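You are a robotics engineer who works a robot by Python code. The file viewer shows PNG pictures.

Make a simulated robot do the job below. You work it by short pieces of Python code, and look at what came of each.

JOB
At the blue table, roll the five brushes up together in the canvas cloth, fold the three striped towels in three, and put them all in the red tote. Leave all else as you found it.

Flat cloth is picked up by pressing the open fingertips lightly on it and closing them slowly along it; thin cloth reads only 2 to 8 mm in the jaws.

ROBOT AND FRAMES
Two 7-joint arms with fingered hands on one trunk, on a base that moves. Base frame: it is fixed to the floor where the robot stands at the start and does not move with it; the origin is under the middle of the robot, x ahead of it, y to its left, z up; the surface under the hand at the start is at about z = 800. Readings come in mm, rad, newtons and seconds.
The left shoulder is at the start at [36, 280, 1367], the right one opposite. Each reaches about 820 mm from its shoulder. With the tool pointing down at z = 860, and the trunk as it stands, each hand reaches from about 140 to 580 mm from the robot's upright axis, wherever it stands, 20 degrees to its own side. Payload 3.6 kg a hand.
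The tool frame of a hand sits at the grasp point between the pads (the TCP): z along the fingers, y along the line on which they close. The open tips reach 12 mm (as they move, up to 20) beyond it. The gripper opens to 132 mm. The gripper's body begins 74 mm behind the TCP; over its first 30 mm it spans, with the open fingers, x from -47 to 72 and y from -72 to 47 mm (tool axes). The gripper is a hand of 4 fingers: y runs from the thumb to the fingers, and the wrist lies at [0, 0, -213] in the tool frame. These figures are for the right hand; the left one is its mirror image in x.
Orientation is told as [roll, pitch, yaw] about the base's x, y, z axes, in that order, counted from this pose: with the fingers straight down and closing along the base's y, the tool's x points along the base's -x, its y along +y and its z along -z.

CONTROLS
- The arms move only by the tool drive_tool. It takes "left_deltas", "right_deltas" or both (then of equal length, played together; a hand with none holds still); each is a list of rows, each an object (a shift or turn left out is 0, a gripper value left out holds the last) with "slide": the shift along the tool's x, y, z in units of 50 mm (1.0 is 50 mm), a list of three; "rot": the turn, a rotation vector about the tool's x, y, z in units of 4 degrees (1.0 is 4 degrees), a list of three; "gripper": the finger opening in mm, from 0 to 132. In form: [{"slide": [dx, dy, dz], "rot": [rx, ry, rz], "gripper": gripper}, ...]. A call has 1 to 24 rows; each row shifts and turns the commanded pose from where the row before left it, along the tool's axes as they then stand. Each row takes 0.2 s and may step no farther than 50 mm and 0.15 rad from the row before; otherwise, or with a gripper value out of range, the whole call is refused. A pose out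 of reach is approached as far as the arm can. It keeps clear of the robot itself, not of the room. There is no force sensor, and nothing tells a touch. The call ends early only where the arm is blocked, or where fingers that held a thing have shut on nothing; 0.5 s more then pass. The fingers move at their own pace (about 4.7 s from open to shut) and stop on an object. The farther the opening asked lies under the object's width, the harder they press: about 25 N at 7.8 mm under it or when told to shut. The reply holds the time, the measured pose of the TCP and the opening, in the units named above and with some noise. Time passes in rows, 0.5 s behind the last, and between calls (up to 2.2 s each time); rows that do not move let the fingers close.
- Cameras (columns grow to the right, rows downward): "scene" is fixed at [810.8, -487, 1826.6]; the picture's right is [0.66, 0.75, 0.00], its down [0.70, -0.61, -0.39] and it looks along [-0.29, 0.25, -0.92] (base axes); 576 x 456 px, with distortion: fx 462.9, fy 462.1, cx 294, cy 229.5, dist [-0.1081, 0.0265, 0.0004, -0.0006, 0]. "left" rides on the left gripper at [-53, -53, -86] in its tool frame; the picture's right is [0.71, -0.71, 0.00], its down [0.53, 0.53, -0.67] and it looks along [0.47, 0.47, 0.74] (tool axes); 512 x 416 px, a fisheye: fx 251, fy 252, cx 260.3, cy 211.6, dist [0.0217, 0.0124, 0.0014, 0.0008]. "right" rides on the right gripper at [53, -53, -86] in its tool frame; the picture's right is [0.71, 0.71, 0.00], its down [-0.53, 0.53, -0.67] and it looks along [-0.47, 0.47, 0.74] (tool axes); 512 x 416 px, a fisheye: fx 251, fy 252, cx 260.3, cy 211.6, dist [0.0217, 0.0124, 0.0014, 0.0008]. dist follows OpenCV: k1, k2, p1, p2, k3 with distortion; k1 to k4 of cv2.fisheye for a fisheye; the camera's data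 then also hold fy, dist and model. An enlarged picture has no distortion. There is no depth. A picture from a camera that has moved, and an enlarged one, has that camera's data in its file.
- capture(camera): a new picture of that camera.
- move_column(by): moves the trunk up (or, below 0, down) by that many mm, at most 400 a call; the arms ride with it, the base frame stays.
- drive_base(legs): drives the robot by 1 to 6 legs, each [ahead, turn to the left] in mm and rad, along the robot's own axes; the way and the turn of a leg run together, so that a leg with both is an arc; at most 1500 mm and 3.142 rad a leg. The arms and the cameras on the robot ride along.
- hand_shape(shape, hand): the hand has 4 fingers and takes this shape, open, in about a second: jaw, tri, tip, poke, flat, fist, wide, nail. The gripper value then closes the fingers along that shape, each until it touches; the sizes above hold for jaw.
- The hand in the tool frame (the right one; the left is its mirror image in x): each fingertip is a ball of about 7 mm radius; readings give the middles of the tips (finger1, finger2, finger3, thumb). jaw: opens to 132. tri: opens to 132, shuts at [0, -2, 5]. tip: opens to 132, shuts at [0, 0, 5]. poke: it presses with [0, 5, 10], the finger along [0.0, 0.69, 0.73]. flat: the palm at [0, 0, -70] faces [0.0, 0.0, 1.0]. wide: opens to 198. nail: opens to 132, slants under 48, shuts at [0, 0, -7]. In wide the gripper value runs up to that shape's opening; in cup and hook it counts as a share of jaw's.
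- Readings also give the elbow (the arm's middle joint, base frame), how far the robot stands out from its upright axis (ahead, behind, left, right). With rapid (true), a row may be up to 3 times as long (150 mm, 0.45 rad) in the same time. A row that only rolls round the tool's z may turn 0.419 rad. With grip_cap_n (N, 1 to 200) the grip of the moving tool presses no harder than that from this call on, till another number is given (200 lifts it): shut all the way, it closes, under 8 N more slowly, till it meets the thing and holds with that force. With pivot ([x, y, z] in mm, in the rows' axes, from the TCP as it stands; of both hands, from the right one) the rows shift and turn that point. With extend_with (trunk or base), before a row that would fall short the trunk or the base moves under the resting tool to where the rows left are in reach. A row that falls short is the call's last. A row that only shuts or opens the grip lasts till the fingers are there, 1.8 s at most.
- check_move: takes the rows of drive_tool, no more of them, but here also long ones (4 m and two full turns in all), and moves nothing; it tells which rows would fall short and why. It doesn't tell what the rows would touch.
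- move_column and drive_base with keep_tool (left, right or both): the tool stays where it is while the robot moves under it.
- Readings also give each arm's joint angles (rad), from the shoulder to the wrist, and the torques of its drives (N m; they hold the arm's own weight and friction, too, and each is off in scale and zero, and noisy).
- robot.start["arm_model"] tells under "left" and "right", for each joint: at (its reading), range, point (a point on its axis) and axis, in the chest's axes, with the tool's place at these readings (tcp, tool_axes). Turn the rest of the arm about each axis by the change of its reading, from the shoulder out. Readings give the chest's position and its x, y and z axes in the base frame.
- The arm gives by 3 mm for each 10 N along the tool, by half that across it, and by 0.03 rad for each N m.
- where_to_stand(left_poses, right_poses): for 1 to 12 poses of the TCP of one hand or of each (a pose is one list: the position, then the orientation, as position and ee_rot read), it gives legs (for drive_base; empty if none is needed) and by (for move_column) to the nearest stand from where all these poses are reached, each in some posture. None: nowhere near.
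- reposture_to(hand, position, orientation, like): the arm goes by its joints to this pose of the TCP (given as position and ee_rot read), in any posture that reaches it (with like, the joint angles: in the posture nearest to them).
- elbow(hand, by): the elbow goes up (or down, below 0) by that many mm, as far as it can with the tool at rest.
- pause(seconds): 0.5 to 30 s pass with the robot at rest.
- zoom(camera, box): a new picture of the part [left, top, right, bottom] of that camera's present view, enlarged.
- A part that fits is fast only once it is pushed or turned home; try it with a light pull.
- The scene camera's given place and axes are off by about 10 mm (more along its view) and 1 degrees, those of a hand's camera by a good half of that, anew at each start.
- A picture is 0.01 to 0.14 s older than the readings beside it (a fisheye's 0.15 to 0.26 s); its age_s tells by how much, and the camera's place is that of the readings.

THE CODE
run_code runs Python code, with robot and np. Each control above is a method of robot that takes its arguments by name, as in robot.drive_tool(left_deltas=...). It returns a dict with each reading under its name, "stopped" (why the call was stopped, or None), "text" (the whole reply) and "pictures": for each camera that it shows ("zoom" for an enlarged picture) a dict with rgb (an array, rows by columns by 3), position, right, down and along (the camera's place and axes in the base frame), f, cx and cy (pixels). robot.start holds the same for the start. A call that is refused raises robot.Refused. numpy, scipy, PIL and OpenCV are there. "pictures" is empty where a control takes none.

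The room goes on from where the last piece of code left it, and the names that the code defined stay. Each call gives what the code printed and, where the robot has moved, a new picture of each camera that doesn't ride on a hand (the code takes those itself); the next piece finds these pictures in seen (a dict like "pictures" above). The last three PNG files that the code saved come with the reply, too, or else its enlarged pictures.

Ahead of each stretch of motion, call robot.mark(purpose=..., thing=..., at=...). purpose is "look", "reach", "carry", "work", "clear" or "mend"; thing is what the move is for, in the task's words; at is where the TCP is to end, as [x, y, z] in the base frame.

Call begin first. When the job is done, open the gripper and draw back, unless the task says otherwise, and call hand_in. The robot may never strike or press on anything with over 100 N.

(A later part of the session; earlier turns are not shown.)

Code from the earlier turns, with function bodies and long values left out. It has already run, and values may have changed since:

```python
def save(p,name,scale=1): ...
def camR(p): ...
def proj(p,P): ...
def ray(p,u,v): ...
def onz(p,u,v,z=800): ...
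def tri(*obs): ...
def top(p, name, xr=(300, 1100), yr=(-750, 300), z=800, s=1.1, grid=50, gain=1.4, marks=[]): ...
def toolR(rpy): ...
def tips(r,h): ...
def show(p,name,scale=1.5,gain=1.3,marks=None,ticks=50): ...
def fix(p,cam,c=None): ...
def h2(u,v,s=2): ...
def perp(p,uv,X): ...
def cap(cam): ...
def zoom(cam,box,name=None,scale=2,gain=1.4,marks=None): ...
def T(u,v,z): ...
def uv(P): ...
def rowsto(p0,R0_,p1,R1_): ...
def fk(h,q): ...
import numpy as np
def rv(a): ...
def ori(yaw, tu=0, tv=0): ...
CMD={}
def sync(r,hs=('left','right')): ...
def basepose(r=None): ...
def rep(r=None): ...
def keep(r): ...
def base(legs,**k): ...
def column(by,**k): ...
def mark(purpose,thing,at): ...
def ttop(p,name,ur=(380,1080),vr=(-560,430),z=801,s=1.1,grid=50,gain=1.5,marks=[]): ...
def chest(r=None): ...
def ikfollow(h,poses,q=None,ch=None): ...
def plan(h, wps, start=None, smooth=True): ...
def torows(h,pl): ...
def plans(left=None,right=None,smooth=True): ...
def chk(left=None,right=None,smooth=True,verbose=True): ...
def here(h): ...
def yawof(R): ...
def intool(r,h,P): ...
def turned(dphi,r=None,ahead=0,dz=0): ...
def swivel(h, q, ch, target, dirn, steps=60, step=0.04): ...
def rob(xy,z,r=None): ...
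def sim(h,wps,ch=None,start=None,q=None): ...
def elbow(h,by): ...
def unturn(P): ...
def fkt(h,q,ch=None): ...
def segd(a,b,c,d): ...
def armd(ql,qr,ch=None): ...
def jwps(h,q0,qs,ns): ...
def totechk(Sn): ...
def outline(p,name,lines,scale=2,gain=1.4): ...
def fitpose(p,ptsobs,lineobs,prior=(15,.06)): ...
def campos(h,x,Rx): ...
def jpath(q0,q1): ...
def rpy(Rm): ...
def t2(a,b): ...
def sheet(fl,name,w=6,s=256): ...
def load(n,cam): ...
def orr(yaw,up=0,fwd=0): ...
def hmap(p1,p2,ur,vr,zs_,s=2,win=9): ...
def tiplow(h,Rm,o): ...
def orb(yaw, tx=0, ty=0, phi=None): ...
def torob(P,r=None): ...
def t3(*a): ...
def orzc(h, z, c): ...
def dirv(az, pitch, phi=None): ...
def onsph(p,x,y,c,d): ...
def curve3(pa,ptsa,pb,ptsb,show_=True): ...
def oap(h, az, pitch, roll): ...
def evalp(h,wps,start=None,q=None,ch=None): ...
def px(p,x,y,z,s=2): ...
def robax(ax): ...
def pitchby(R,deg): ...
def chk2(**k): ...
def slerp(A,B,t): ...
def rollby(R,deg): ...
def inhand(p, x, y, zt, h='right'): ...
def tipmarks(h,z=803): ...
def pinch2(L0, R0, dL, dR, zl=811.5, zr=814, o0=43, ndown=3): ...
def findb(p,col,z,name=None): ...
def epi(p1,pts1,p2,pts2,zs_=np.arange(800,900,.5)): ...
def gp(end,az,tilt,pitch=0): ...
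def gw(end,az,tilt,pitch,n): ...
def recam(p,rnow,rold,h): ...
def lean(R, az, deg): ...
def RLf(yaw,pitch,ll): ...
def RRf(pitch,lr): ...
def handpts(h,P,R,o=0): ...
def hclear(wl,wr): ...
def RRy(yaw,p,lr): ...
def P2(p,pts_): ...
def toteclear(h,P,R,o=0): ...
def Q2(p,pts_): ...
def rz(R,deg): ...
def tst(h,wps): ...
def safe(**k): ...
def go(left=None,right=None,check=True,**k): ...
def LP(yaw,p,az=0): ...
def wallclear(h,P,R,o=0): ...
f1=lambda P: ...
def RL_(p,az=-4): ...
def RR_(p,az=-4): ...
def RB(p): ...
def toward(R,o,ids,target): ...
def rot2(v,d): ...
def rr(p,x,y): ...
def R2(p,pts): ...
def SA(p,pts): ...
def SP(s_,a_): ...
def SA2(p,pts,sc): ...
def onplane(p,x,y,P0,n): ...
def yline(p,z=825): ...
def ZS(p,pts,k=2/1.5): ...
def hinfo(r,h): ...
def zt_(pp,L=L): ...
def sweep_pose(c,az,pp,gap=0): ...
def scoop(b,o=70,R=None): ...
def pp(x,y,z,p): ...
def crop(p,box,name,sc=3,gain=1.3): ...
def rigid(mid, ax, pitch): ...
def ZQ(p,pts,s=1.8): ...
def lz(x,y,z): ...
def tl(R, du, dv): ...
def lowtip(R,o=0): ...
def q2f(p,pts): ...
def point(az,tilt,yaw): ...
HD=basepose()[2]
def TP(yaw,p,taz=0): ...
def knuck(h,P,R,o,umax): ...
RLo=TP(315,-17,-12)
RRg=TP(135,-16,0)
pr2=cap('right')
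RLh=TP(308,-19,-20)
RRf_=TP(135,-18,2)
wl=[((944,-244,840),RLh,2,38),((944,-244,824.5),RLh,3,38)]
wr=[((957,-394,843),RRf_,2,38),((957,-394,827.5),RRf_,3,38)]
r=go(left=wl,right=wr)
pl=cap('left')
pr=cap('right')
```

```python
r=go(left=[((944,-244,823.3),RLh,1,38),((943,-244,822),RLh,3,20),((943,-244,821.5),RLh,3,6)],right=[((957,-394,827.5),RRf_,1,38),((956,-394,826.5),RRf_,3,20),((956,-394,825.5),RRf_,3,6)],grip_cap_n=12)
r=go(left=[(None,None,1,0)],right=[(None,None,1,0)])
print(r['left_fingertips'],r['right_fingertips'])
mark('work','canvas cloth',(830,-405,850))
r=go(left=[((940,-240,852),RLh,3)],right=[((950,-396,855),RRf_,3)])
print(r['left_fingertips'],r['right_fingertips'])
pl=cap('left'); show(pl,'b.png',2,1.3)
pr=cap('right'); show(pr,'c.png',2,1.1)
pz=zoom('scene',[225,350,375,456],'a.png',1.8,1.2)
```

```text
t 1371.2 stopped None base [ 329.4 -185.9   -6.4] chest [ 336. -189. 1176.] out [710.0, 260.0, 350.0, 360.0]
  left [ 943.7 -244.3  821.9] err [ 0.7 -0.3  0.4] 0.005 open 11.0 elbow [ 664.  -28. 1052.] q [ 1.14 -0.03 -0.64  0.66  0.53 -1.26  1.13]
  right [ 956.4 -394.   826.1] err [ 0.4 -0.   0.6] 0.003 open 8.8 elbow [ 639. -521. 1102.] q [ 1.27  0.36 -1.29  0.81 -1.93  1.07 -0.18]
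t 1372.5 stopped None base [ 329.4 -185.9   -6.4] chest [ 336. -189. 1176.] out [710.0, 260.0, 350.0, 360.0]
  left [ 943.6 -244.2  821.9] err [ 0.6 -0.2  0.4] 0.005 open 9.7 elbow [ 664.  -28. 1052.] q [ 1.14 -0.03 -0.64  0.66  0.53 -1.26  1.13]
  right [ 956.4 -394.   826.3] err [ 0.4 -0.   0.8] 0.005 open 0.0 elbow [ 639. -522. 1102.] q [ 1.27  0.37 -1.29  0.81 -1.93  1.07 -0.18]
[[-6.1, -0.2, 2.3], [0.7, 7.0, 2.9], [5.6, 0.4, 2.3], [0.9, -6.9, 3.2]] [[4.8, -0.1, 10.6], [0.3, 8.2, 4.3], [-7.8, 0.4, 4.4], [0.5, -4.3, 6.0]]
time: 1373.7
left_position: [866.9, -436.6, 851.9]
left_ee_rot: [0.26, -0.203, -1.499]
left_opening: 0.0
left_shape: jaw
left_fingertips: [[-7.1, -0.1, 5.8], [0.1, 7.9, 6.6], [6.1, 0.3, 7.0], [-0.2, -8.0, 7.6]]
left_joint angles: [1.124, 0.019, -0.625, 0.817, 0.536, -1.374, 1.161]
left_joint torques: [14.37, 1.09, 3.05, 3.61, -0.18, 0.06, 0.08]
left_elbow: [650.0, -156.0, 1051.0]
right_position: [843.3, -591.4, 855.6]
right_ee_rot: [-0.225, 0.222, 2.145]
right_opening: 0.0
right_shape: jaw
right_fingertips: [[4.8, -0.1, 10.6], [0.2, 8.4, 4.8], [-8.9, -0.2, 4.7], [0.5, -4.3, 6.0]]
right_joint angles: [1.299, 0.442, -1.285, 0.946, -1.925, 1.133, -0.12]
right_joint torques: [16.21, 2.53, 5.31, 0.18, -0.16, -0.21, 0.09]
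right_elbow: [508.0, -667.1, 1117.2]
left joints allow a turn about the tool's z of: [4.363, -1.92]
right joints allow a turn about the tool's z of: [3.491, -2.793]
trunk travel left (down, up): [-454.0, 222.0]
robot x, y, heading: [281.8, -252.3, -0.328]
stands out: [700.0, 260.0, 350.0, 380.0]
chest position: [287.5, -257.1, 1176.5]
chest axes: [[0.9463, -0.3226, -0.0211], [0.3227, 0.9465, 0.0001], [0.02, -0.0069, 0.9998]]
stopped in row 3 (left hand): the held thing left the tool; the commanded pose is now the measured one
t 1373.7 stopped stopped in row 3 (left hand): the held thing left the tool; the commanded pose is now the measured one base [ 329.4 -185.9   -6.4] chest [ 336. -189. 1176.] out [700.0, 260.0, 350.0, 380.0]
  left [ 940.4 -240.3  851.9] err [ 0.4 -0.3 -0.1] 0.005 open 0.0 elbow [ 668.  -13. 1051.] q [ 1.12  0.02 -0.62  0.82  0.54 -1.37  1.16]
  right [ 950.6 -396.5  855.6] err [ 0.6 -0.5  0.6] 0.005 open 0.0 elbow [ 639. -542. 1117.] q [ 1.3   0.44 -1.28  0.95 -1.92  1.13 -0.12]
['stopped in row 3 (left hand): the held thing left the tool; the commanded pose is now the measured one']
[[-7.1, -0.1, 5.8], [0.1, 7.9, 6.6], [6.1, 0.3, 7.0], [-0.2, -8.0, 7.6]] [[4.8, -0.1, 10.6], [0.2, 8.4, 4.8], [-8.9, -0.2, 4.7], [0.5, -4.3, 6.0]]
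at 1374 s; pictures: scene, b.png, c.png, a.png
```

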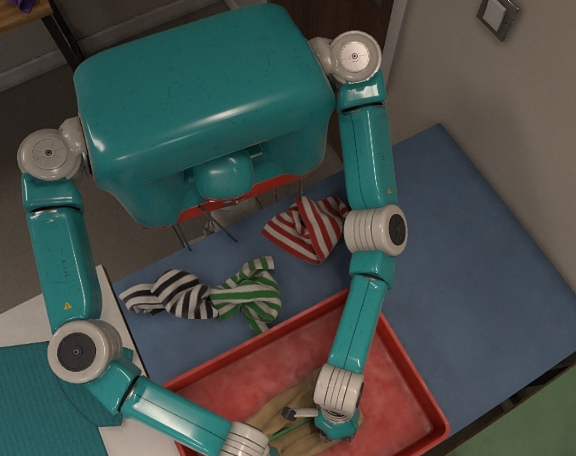

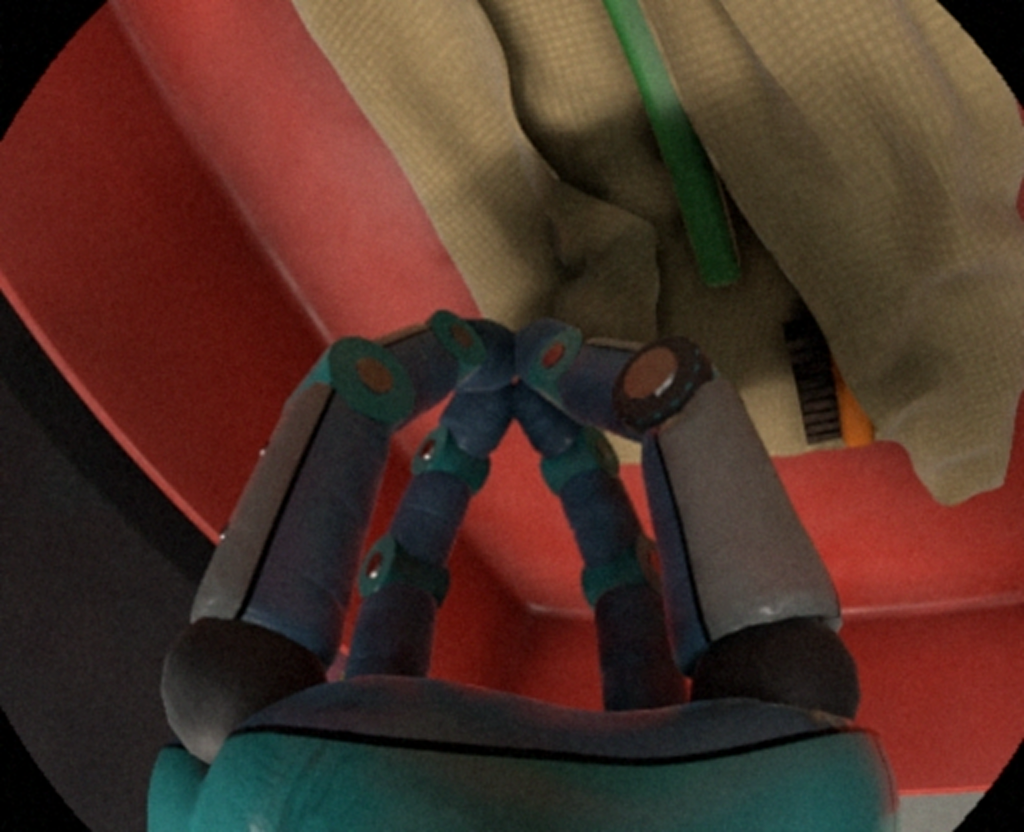

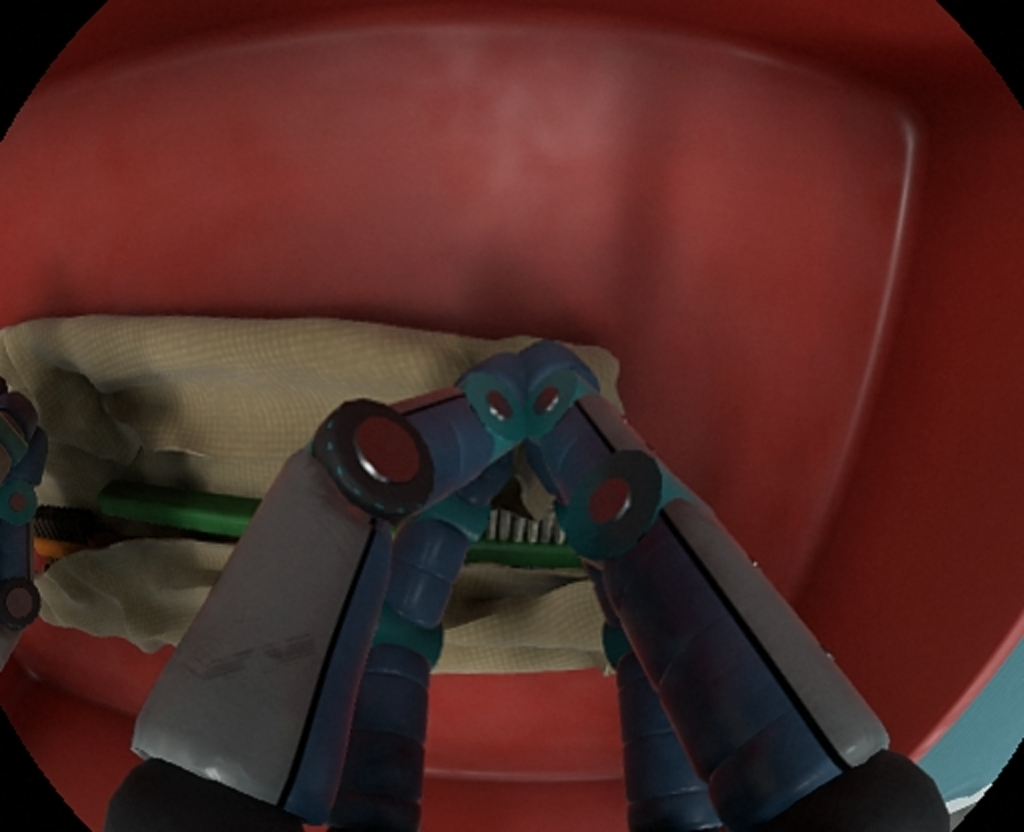

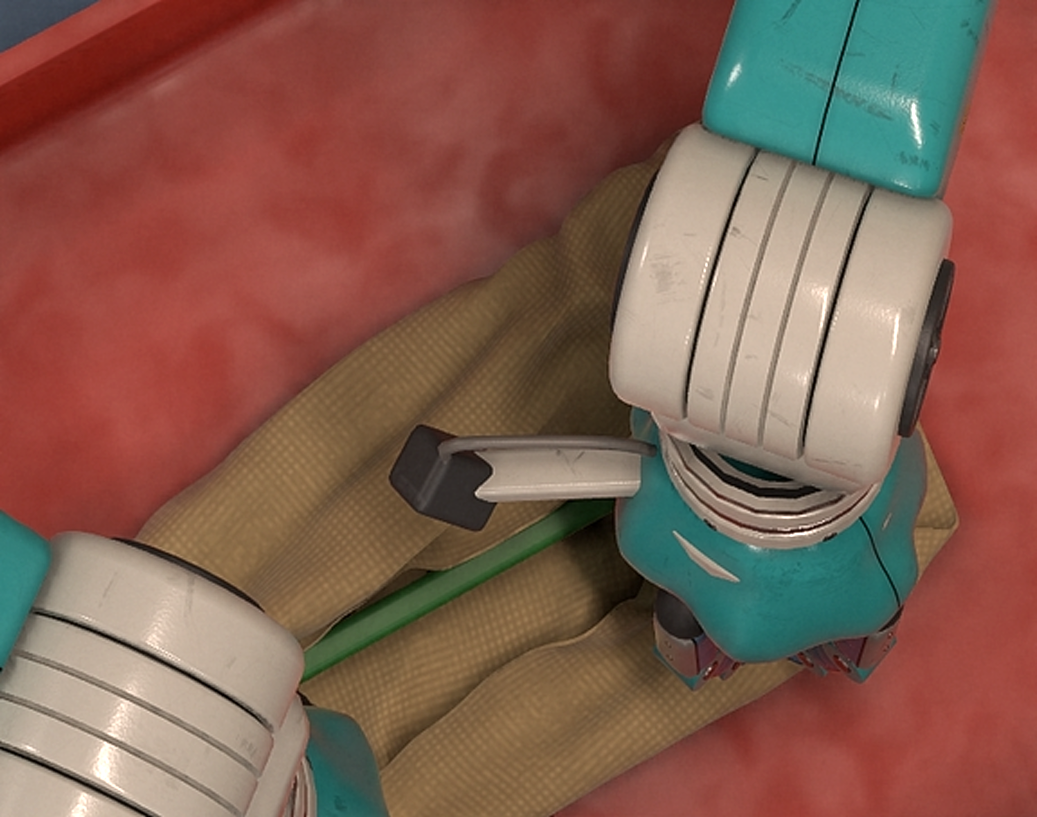

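```python
RLh=TP(312,-16,-22);RRf_=TP(135,-13.5,4)
print(np.round(lowtip(RLh,40),1),np.round(lowtip(RRf_,40),1))
wl=[((941,-246,850),RLh,4,40),((941,-246,822),RLh,4,40)]
wr=[((952,-393,853),RRf_,4,40),((952,-393,825),RRf_,4,40)]
tst('left',wl);tst('right',wr);print(hclear([((941,-246,822),RLh)],[((952,-393,825),RRf_)]))
mark('mend','canvas cloth',(952,-393,825))
r=go(left=wl,right=wr)
print(r['left_fingertips'],r['right_fingertips'])
pl=cap('left'); show(pl,'b.png',2,1.3)
pr=cap('right'); show(pr,'c.png',2,1.1)
```

```text
[[ -7.3  24.6  -9.8]
 [ 25.9   9.    0.7]
 [  9.9 -25.6   0.2]
 [-23.4 -10.  -10.3]] [[ 21.  -17.7  -0.4]
 [-16.  -20.3  -9.3]
 [-18.7  17.8  -9.3]
 [ 18.4  20.4  -0.4]]
left q [ 1.19 -0.07 -0.6   0.53  0.56 -1.25  1.11] elbow vmax -20 zmin 1056 rob [ 317.  179. 1067.] err 0.0 ['every row is in reach']
right q [ 1.29  0.3  -1.27  0.67 -1.85  1.13 -0.33] elbow vmax -502 zmin 1103 rob [ 346. -279. 1103.] err 0.0 ['every row is in reach']
[26]
t 1375.8 stopped None base [ 329.4 -185.9   -6.4] chest [ 335. -189. 1176.] out [720.0, 260.0, 360.0, 360.0]
  left [ 940.3 -245.7  823.7] err [-0.7  0.3  1.7] 0.002 open 39.8 elbow [ 664.  -40. 1065.] q [ 1.18 -0.06 -0.6   0.56  0.56 -1.27  1.12]
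  right [ 951.1 -392.7  827.3] err [-0.9  0.3  2.3] 0.004 open 40.0 elbow [ 642. -506. 1105.] q [ 1.29  0.32 -1.27  0.7  -1.85  1.13 -0.31]
[[-26.3, 0.0, 5.3], [0.3, 27.3, 5.2], [26.2, 0.1, 5.5], [-0.1, -27.3, 5.5]] [[27.3, -0.2, 4.8], [0.6, 26.3, 4.5], [-26.2, 0.0, 5.2], [-0.3, -25.7, 5.2]]
at 1376 s; pictures: scene, b.png, c.png
```

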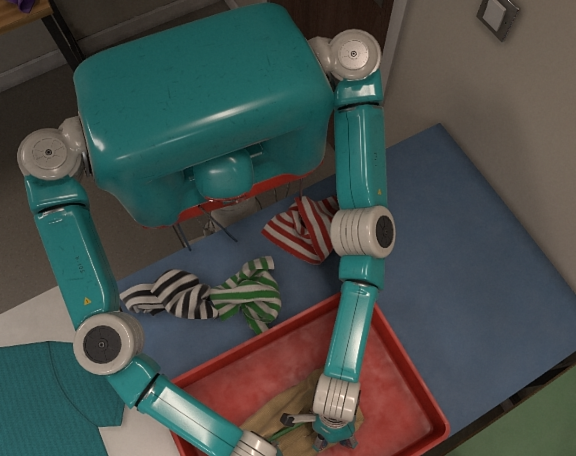

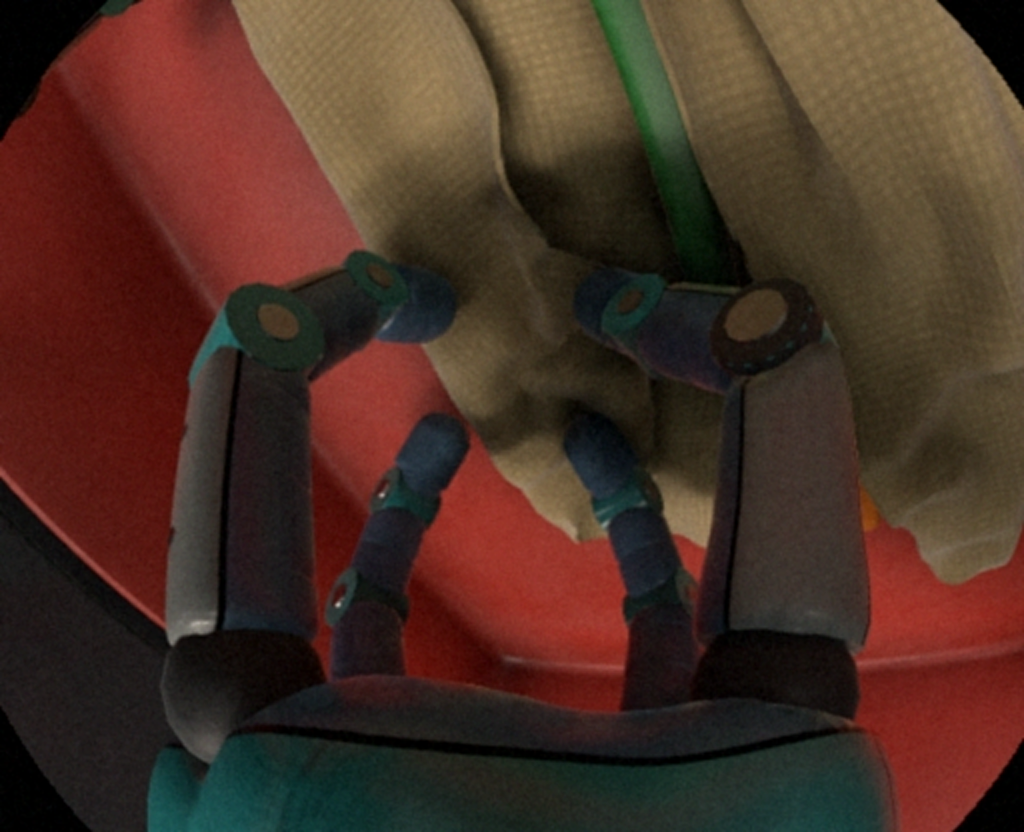

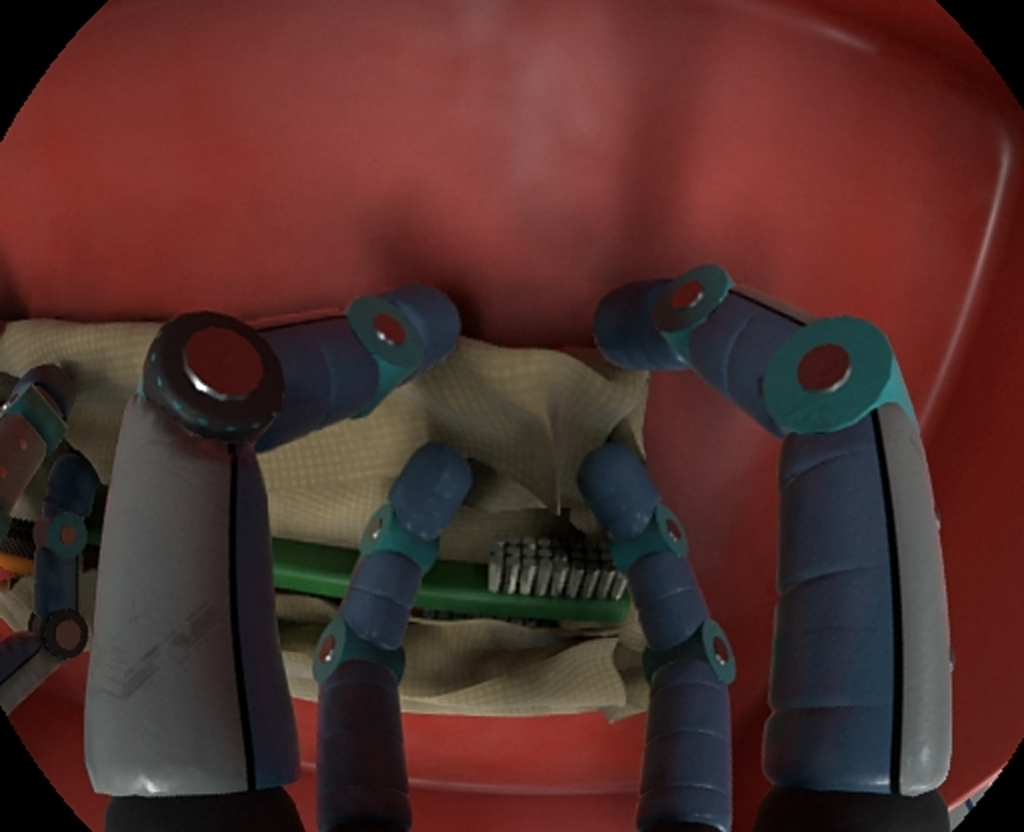

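```python
r=go(left=[((941,-246,820.5),RLh,1,40),(None,None,1,0)],right=[((952,-393,823.5),RRf_,1,40),(None,None,1,0)],grip_cap_n=12)
print(r['left_fingertips'],r['right_fingertips'])
pl=cap('left'); show(pl,'b.png',2,1.3)
pr=cap('right'); show(pr,'c.png',2,1.1)
```

```text
t 1378.3 stopped None base [ 329.4 -185.9   -6.4] chest [ 335. -189. 1176.] out [720.0, 260.0, 360.0, 360.0]
  left [ 940.8 -245.8  822.9] err [-0.2  0.2  2.4] 0.002 open 0.0 elbow [ 664.  -41. 1066.] q [ 1.19 -0.06 -0.6   0.55  0.56 -1.26  1.12]
  right [ 952.5 -391.9  826.6] err [0.5 1.1 3.1] 0.007 open 0.0 elbow [ 642. -504. 1104.] q [ 1.29  0.31 -1.27  0.69 -1.85  1.13 -0.32]
[[-5.9, -0.2, 8.6], [-0.8, 4.9, 9.7], [6.3, -0.2, 10.5], [-0.7, -3.1, 5.1]] [[10.4, 0.6, 7.1], [-0.7, 10.0, 4.0], [-11.0, 0.1, 6.4], [-0.4, -6.8, 7.5]]
at 1379 s; pictures: scene, b.png, c.png
```

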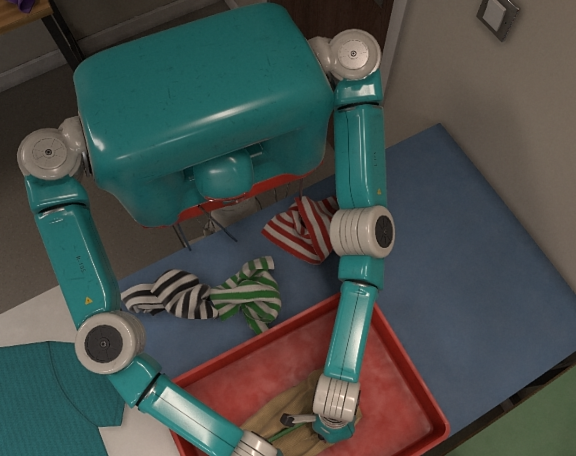

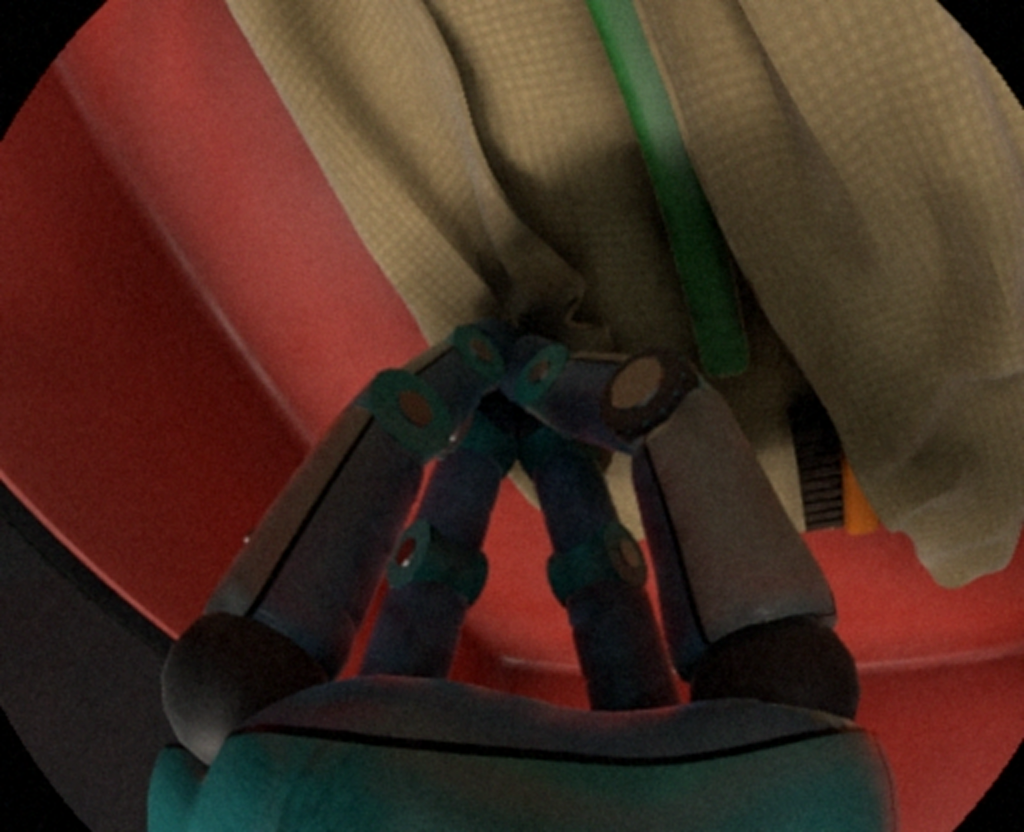

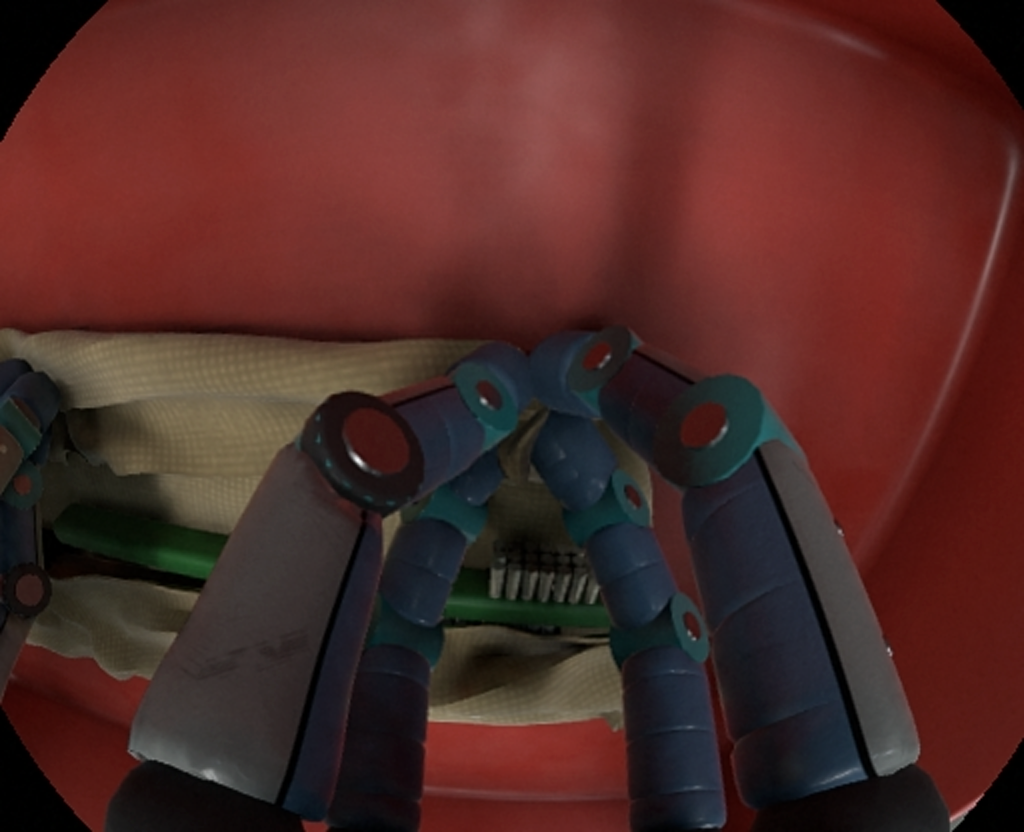

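```python
mark('work','canvas cloth',(830,-405,850))
r=go(left=[((938,-244,848),RLh,3)],right=[((946,-394,854),RRf_,3)])
print(r['left_fingertips'],r['right_fingertips'])
pl=cap('left'); show(pl,'b.png',2,1.3)
pr=cap('right'); show(pr,'c.png',2,1.1)
pz=zoom('scene',[225,350,375,456],'a.png',1.8,1.2)
```

```text
t 1379.7 stopped None base [ 329.4 -185.9   -6.4] chest [ 336. -189. 1176.] out [710.0, 260.0, 350.0, 370.0]
  left [ 938.  -243.9  847.9] err [ 0.   0.1 -0.1] 0.003 open 0.0 elbow [ 668.  -27. 1061.] q [ 1.17 -0.02 -0.59  0.7   0.55 -1.37  1.16]
  right [ 945.8 -393.7  854.5] err [-0.2  0.3  0.5] 0.004 open 0.0 elbow [ 643. -528. 1119.] q [ 1.32  0.4  -1.27  0.85 -1.85  1.18 -0.24]
[[-7.5, 0.1, 8.2], [-0.5, 5.4, 8.9], [7.0, -0.1, 8.1], [-0.7, -3.1, 5.1]] [[10.4, 0.6, 7.1], [0.7, 9.5, 4.1], [-11.0, 0.1, 6.4], [-0.4, -6.3, 7.3]]
at 1380 s; pictures: scene, b.png, c.png, a.png
```

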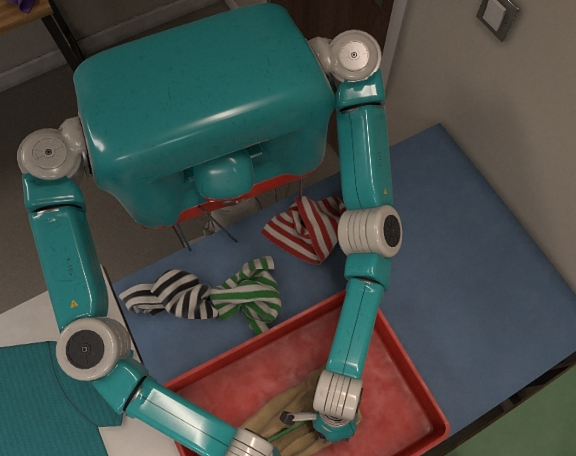

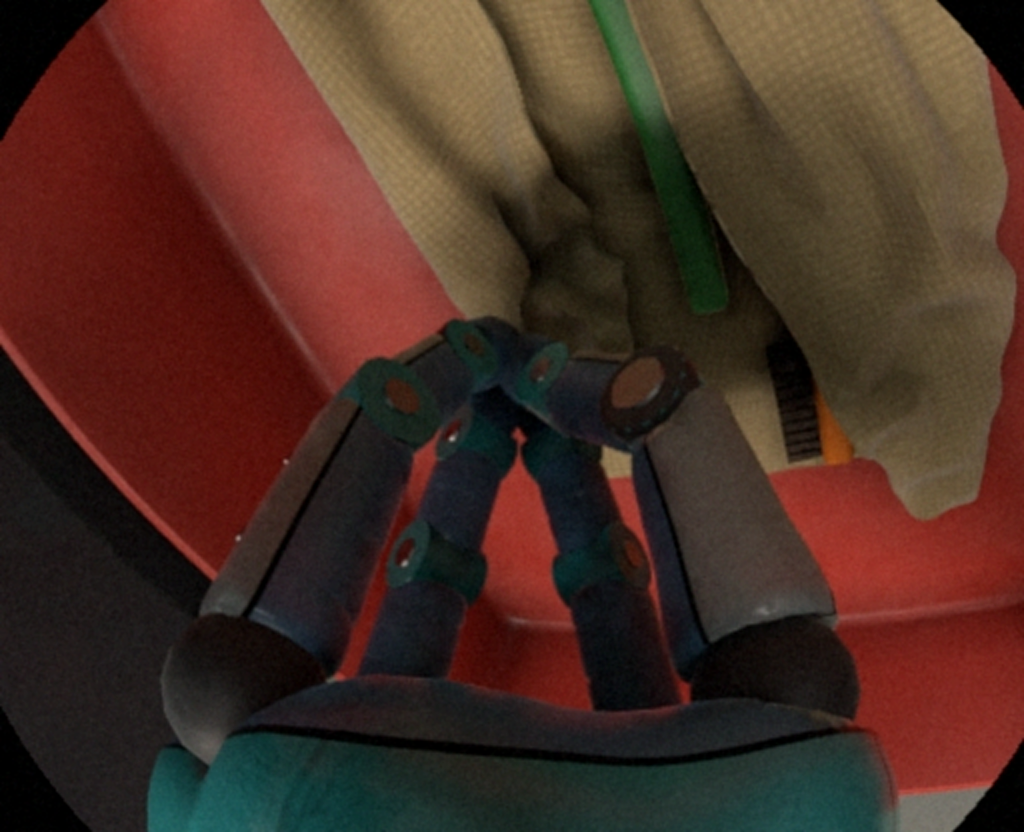

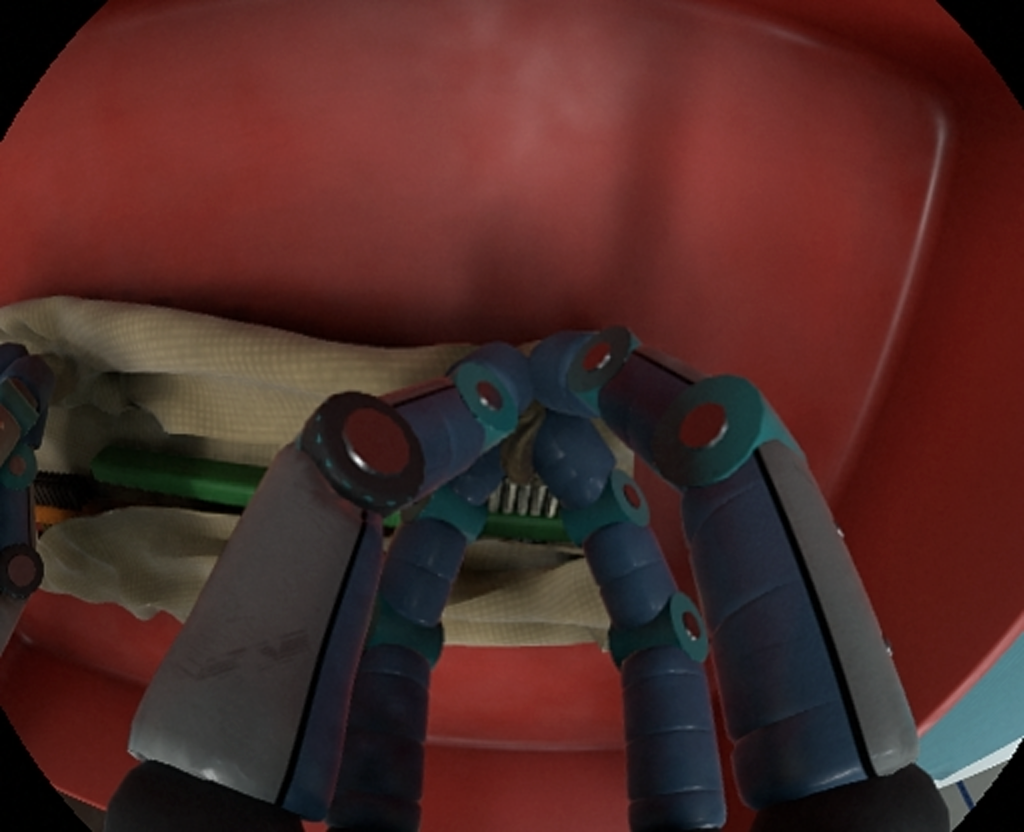

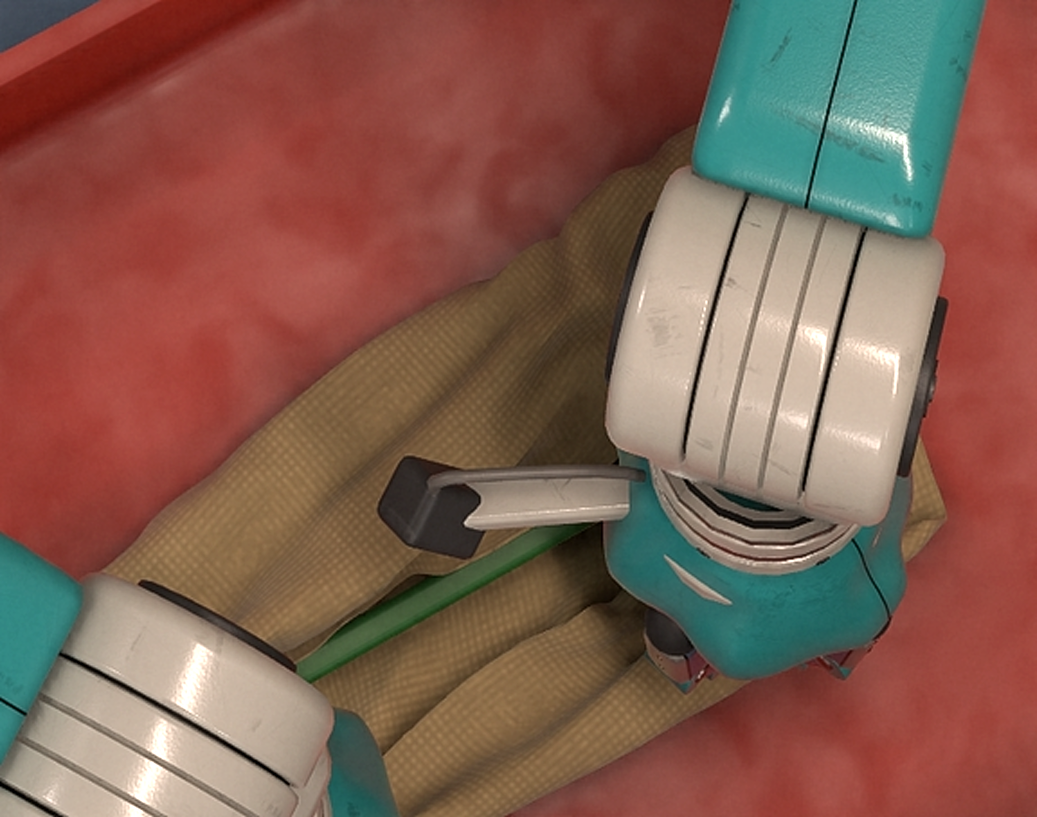

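```python
RRf_=TP(135,-24,4)
wl=[((936,-232,862),RLh,3,40)]
wr=[((932,-398,852),RRf_,3)]
tst('right',wr)
mark('mend','canvas cloth',(936,-232,862))
r=go(left=wl,right=wr)
r=base([[0,-9]],keep_tool='both')
print(basepose(),HD)
print({h:np.round(uv(CMD[h][0]),1) for h in CMD})
pl=cap('left'); show(pl,'b.png',2,1.3)
pr=cap('right'); show(pr,'c.png',2,1.1)
```

```text
right q [ 1.25  0.56 -1.32  1.21 -2.06  1.05  0.04] elbow vmax -547 zmin 1113 rob [ 338. -359. 1113.] err 0.0 ['every row is in reach']
t 1381.0 stopped None base [ 329.4 -185.9   -6.4] chest [ 336. -189. 1176.] out [670.0, 260.0, 350.0, 420.0]
  left [ 936.6 -231.1  861.9] err [ 0.6  0.9 -0.1] 0.004 open 41.2 elbow [ 671.  -10. 1054.] q [ 1.13  0.03 -0.58  0.83  0.55 -1.45  1.17]
  right [ 931.9 -397.8  851.8] err [-0.1  0.2 -0.2] 0.003 open 0.0 elbow [ 626. -581. 1114.] q [ 1.25  0.56 -1.32  1.22 -2.06  1.06  0.04]
t 1383.3 stopped None base [ 330.4 -178.2  -15.4] chest [ 336. -181. 1176.] out [680.0, 260.0, 360.0, 360.0]
  left [ 933.7 -232.2  862.1] err [0. 0. 0.] 0.000 open 40.0 elbow [ 701.   13. 1017.] q [ 0.96  0.2  -0.54  1.16  0.52 -1.6   1.29]
  right [ 929.6 -398.8  852.5] err [0. 0. 0.] 0.000 open 0.0 elbow [ 592. -536. 1111.] q [ 1.32  0.31 -1.31  0.92 -1.99  1.02 -0.18]
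(np.float64(330.3757511141678), np.float64(-178.21398114555836), np.float64(-15.44574884335801)) -6.393015680291002
{'left': array([ 933.7, -232.2,  862.1]), 'right': array([ 929.6, -398.8,  852.5])}
at 1384 s; pictures: scene, b.png, c.png
```

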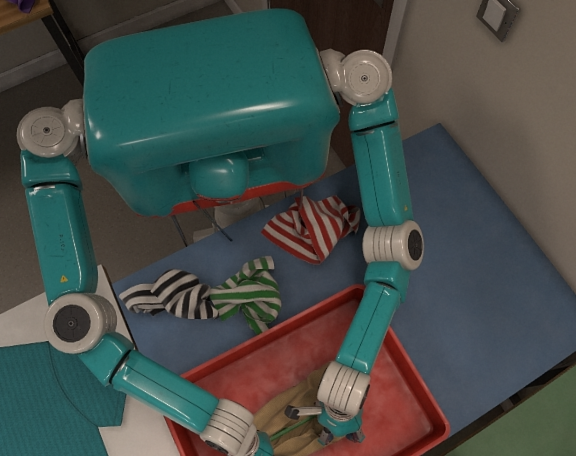

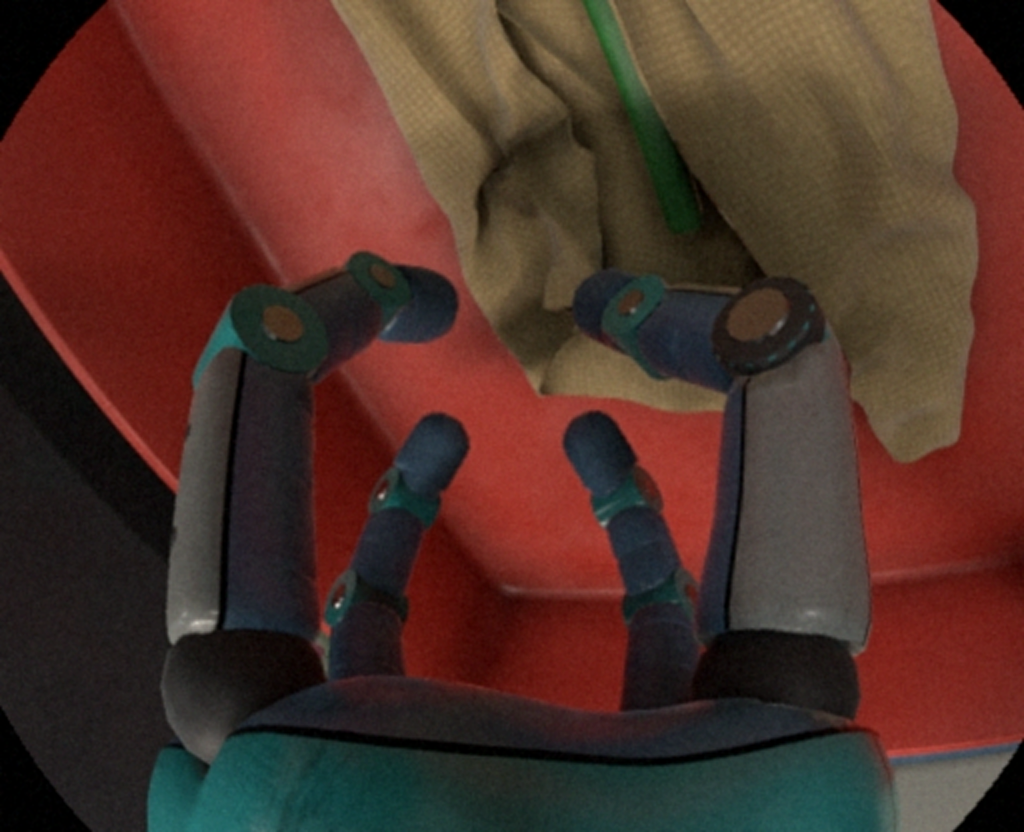

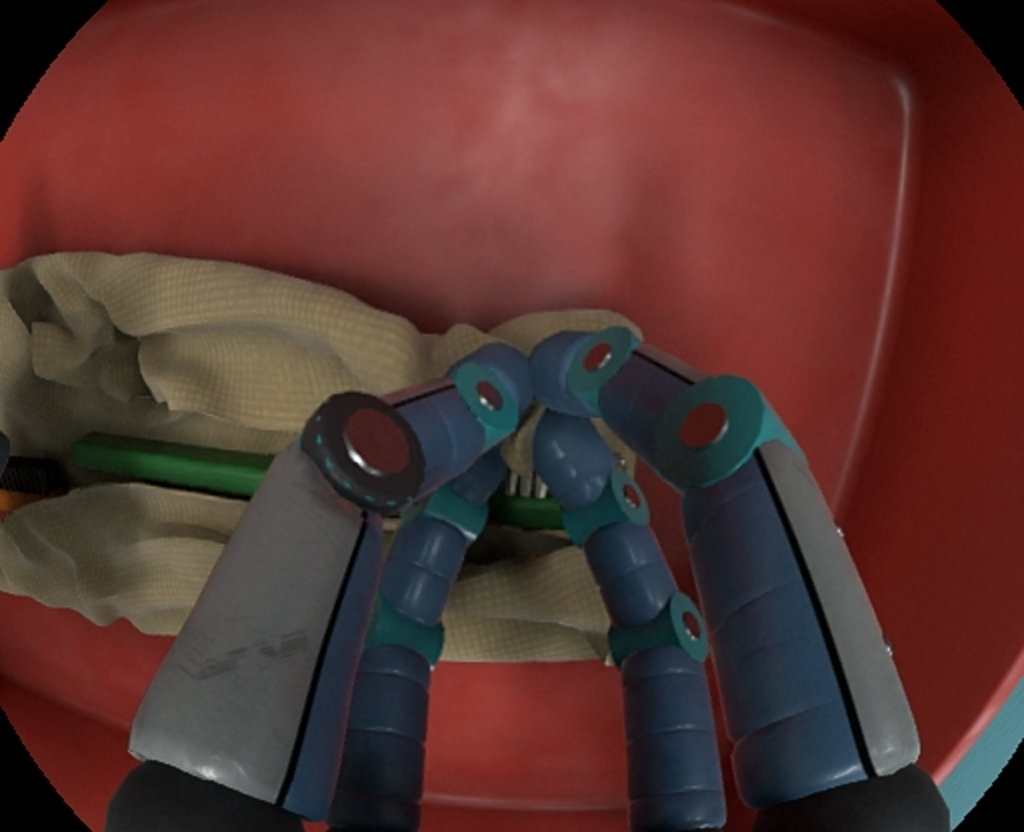

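```python
HD=float(basepose()[2])
from scipy.spatial.transform import Rotation as _R
print(np.degrees(_R.from_matrix(TP(312,-16,-22)@CMD['left'][1].T).magnitude()))
print('L',Q2(pl,[(547,308,815),(575,305,815),(602,270,815),(595,155,815),(570,120,820),(480,200,820),(445,210,812),(480,310,810),(540,390,808),(400,120,812),(520,270,812)]))
print('R',Q2(pr,[(33,325,815),(35,372,815),(135,400,815),(145,340,820),(100,252,812),(170,410,822)]))
t3((pl,547,308),(pr,33,325))
p2=zoom('left',[190,20,350,200],'b.png',1.8,1.6)
p1=zoom('right',[0,110,130,240],'a.png',1.8,1.4)
```

```text
0.197455708118133
L [(940, -229), (931, -228), (920, -236), (910, -266), (911, -277), (942, -267), (957, -267), (964, -233), (958, -197), (956, -296), (944, -242)]
R [(941, -226), (924, -224), (917, -275), (937, -287), (964, -261), (917, -295)]
uv [ 941. -229.  816.] rob [602. 114. 816.] [1.3, 1.3]
at 1384 s; pictures: b.png, a.png
```

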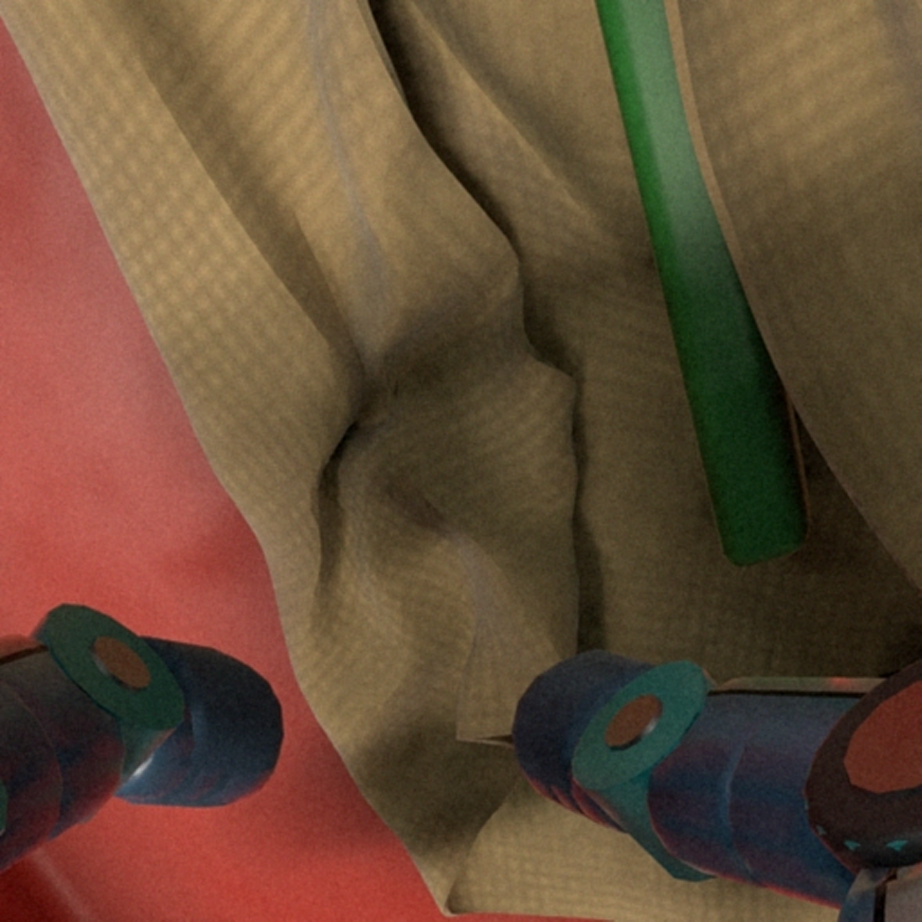

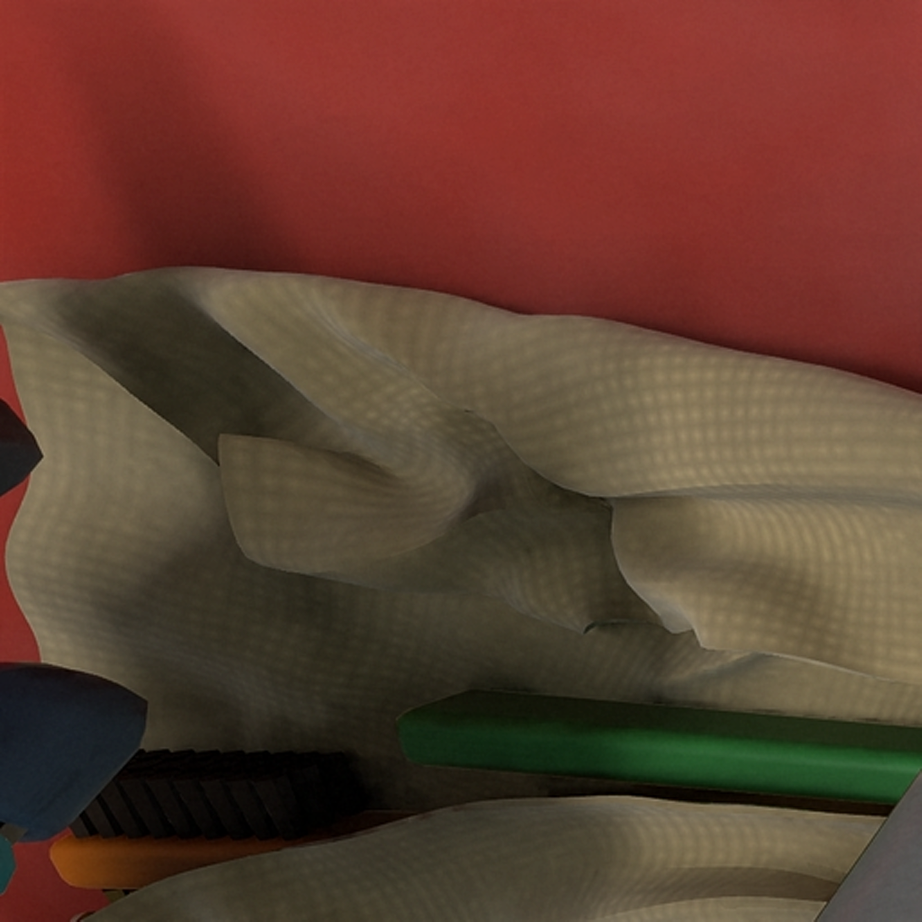

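```python
RLh=TP(312,-8,-32)
print(np.round(lowtip(RLh,39),1))
wl=[((940,-256,846),RLh,4,39),((940,-256,820),RLh,3,39)]
tst('left',wl);print(hclear([((940,-256,820),RLh),((940,-256,846),RLh)],[((930,-399,852),CMD['right'][1])]*2))
```

```text
[[ -3.9  25.6  -7.4]
 [ 26.5   4.3  -2.2]
 [  5.  -26.4  -2.5]
 [-25.3  -5.1  -7.7]]
left q [ 1.13  0.07 -0.55  0.65  0.62 -1.43  0.99] elbow vmax -2 zmin 1028 rob [ 324.  229. 1056.] err 0.0 ['every row is in reach']
[25, 20]
at 1384 s; pictures: scene
```

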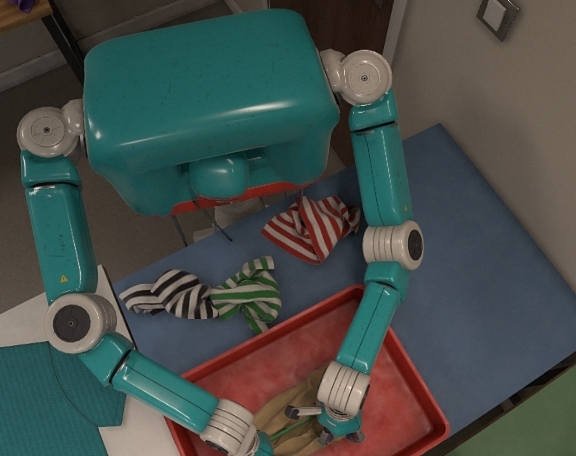

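```python
RLh=TP(335,-7,-32)
print(np.round(lowtip(RLh,39),1))
wl=[((941,-253,846),RLh,4,39),((941,-254,819.5),RLh,3,39)]
tst('left',wl);hc=hclear([((941,-254,820),RLh),((941,-253,846),RLh)],[((930,-399,852),CMD['right'][1])]*2);print(hc)
if min(hc)>=8:
    mark('mend','canvas cloth',(941,-254,819.5))
    r=go(left=wl)
    print(r['left_fingertips'])
    pl=cap('left'); show(pl,'b.png',2,1.4)
    pr=cap('right'); show(pr,'c.png',2,1.1)
```

```text
[[-13.8  21.8  -7.9]
 [ 22.7  14.2  -3.6]
 [ 14.8 -22.5  -2. ]
 [-21.6 -14.8  -6.3]]
left q [ 1.14  0.05 -0.47  0.6   0.55 -1.44  1.35] elbow vmax -4 zmin 1027 rob [ 324.  221. 1058.] err 0.0 ['every row is in reach']
[14, 11]
t 1385.9 stopped None base [ 330.3 -178.1  -15.4] chest [ 336. -181. 1177.] out [680.0, 260.0, 350.0, 360.0]
  left [ 941.  -253.9  821.6] err [-0.   0.1  2.1] 0.002 open 39.8 elbow [ 701.  -50. 1057.] q [ 1.13  0.05 -0.46  0.62  0.55 -1.46  1.35]
  right [ 929.1 -399.   853.1] err [-0.6 -0.2  0.6] 0.002 open 0.0 elbow [ 591. -537. 1111.] q [ 1.32  0.31 -1.31  0.92 -1.99  1.02 -0.18]
[[-26.0, 0.0, 5.0], [0.1, 25.2, 5.6], [26.9, 0.3, 5.0], [0.6, -25.5, 4.8]]
at 1386 s; pictures: scene, b.png, c.png
```

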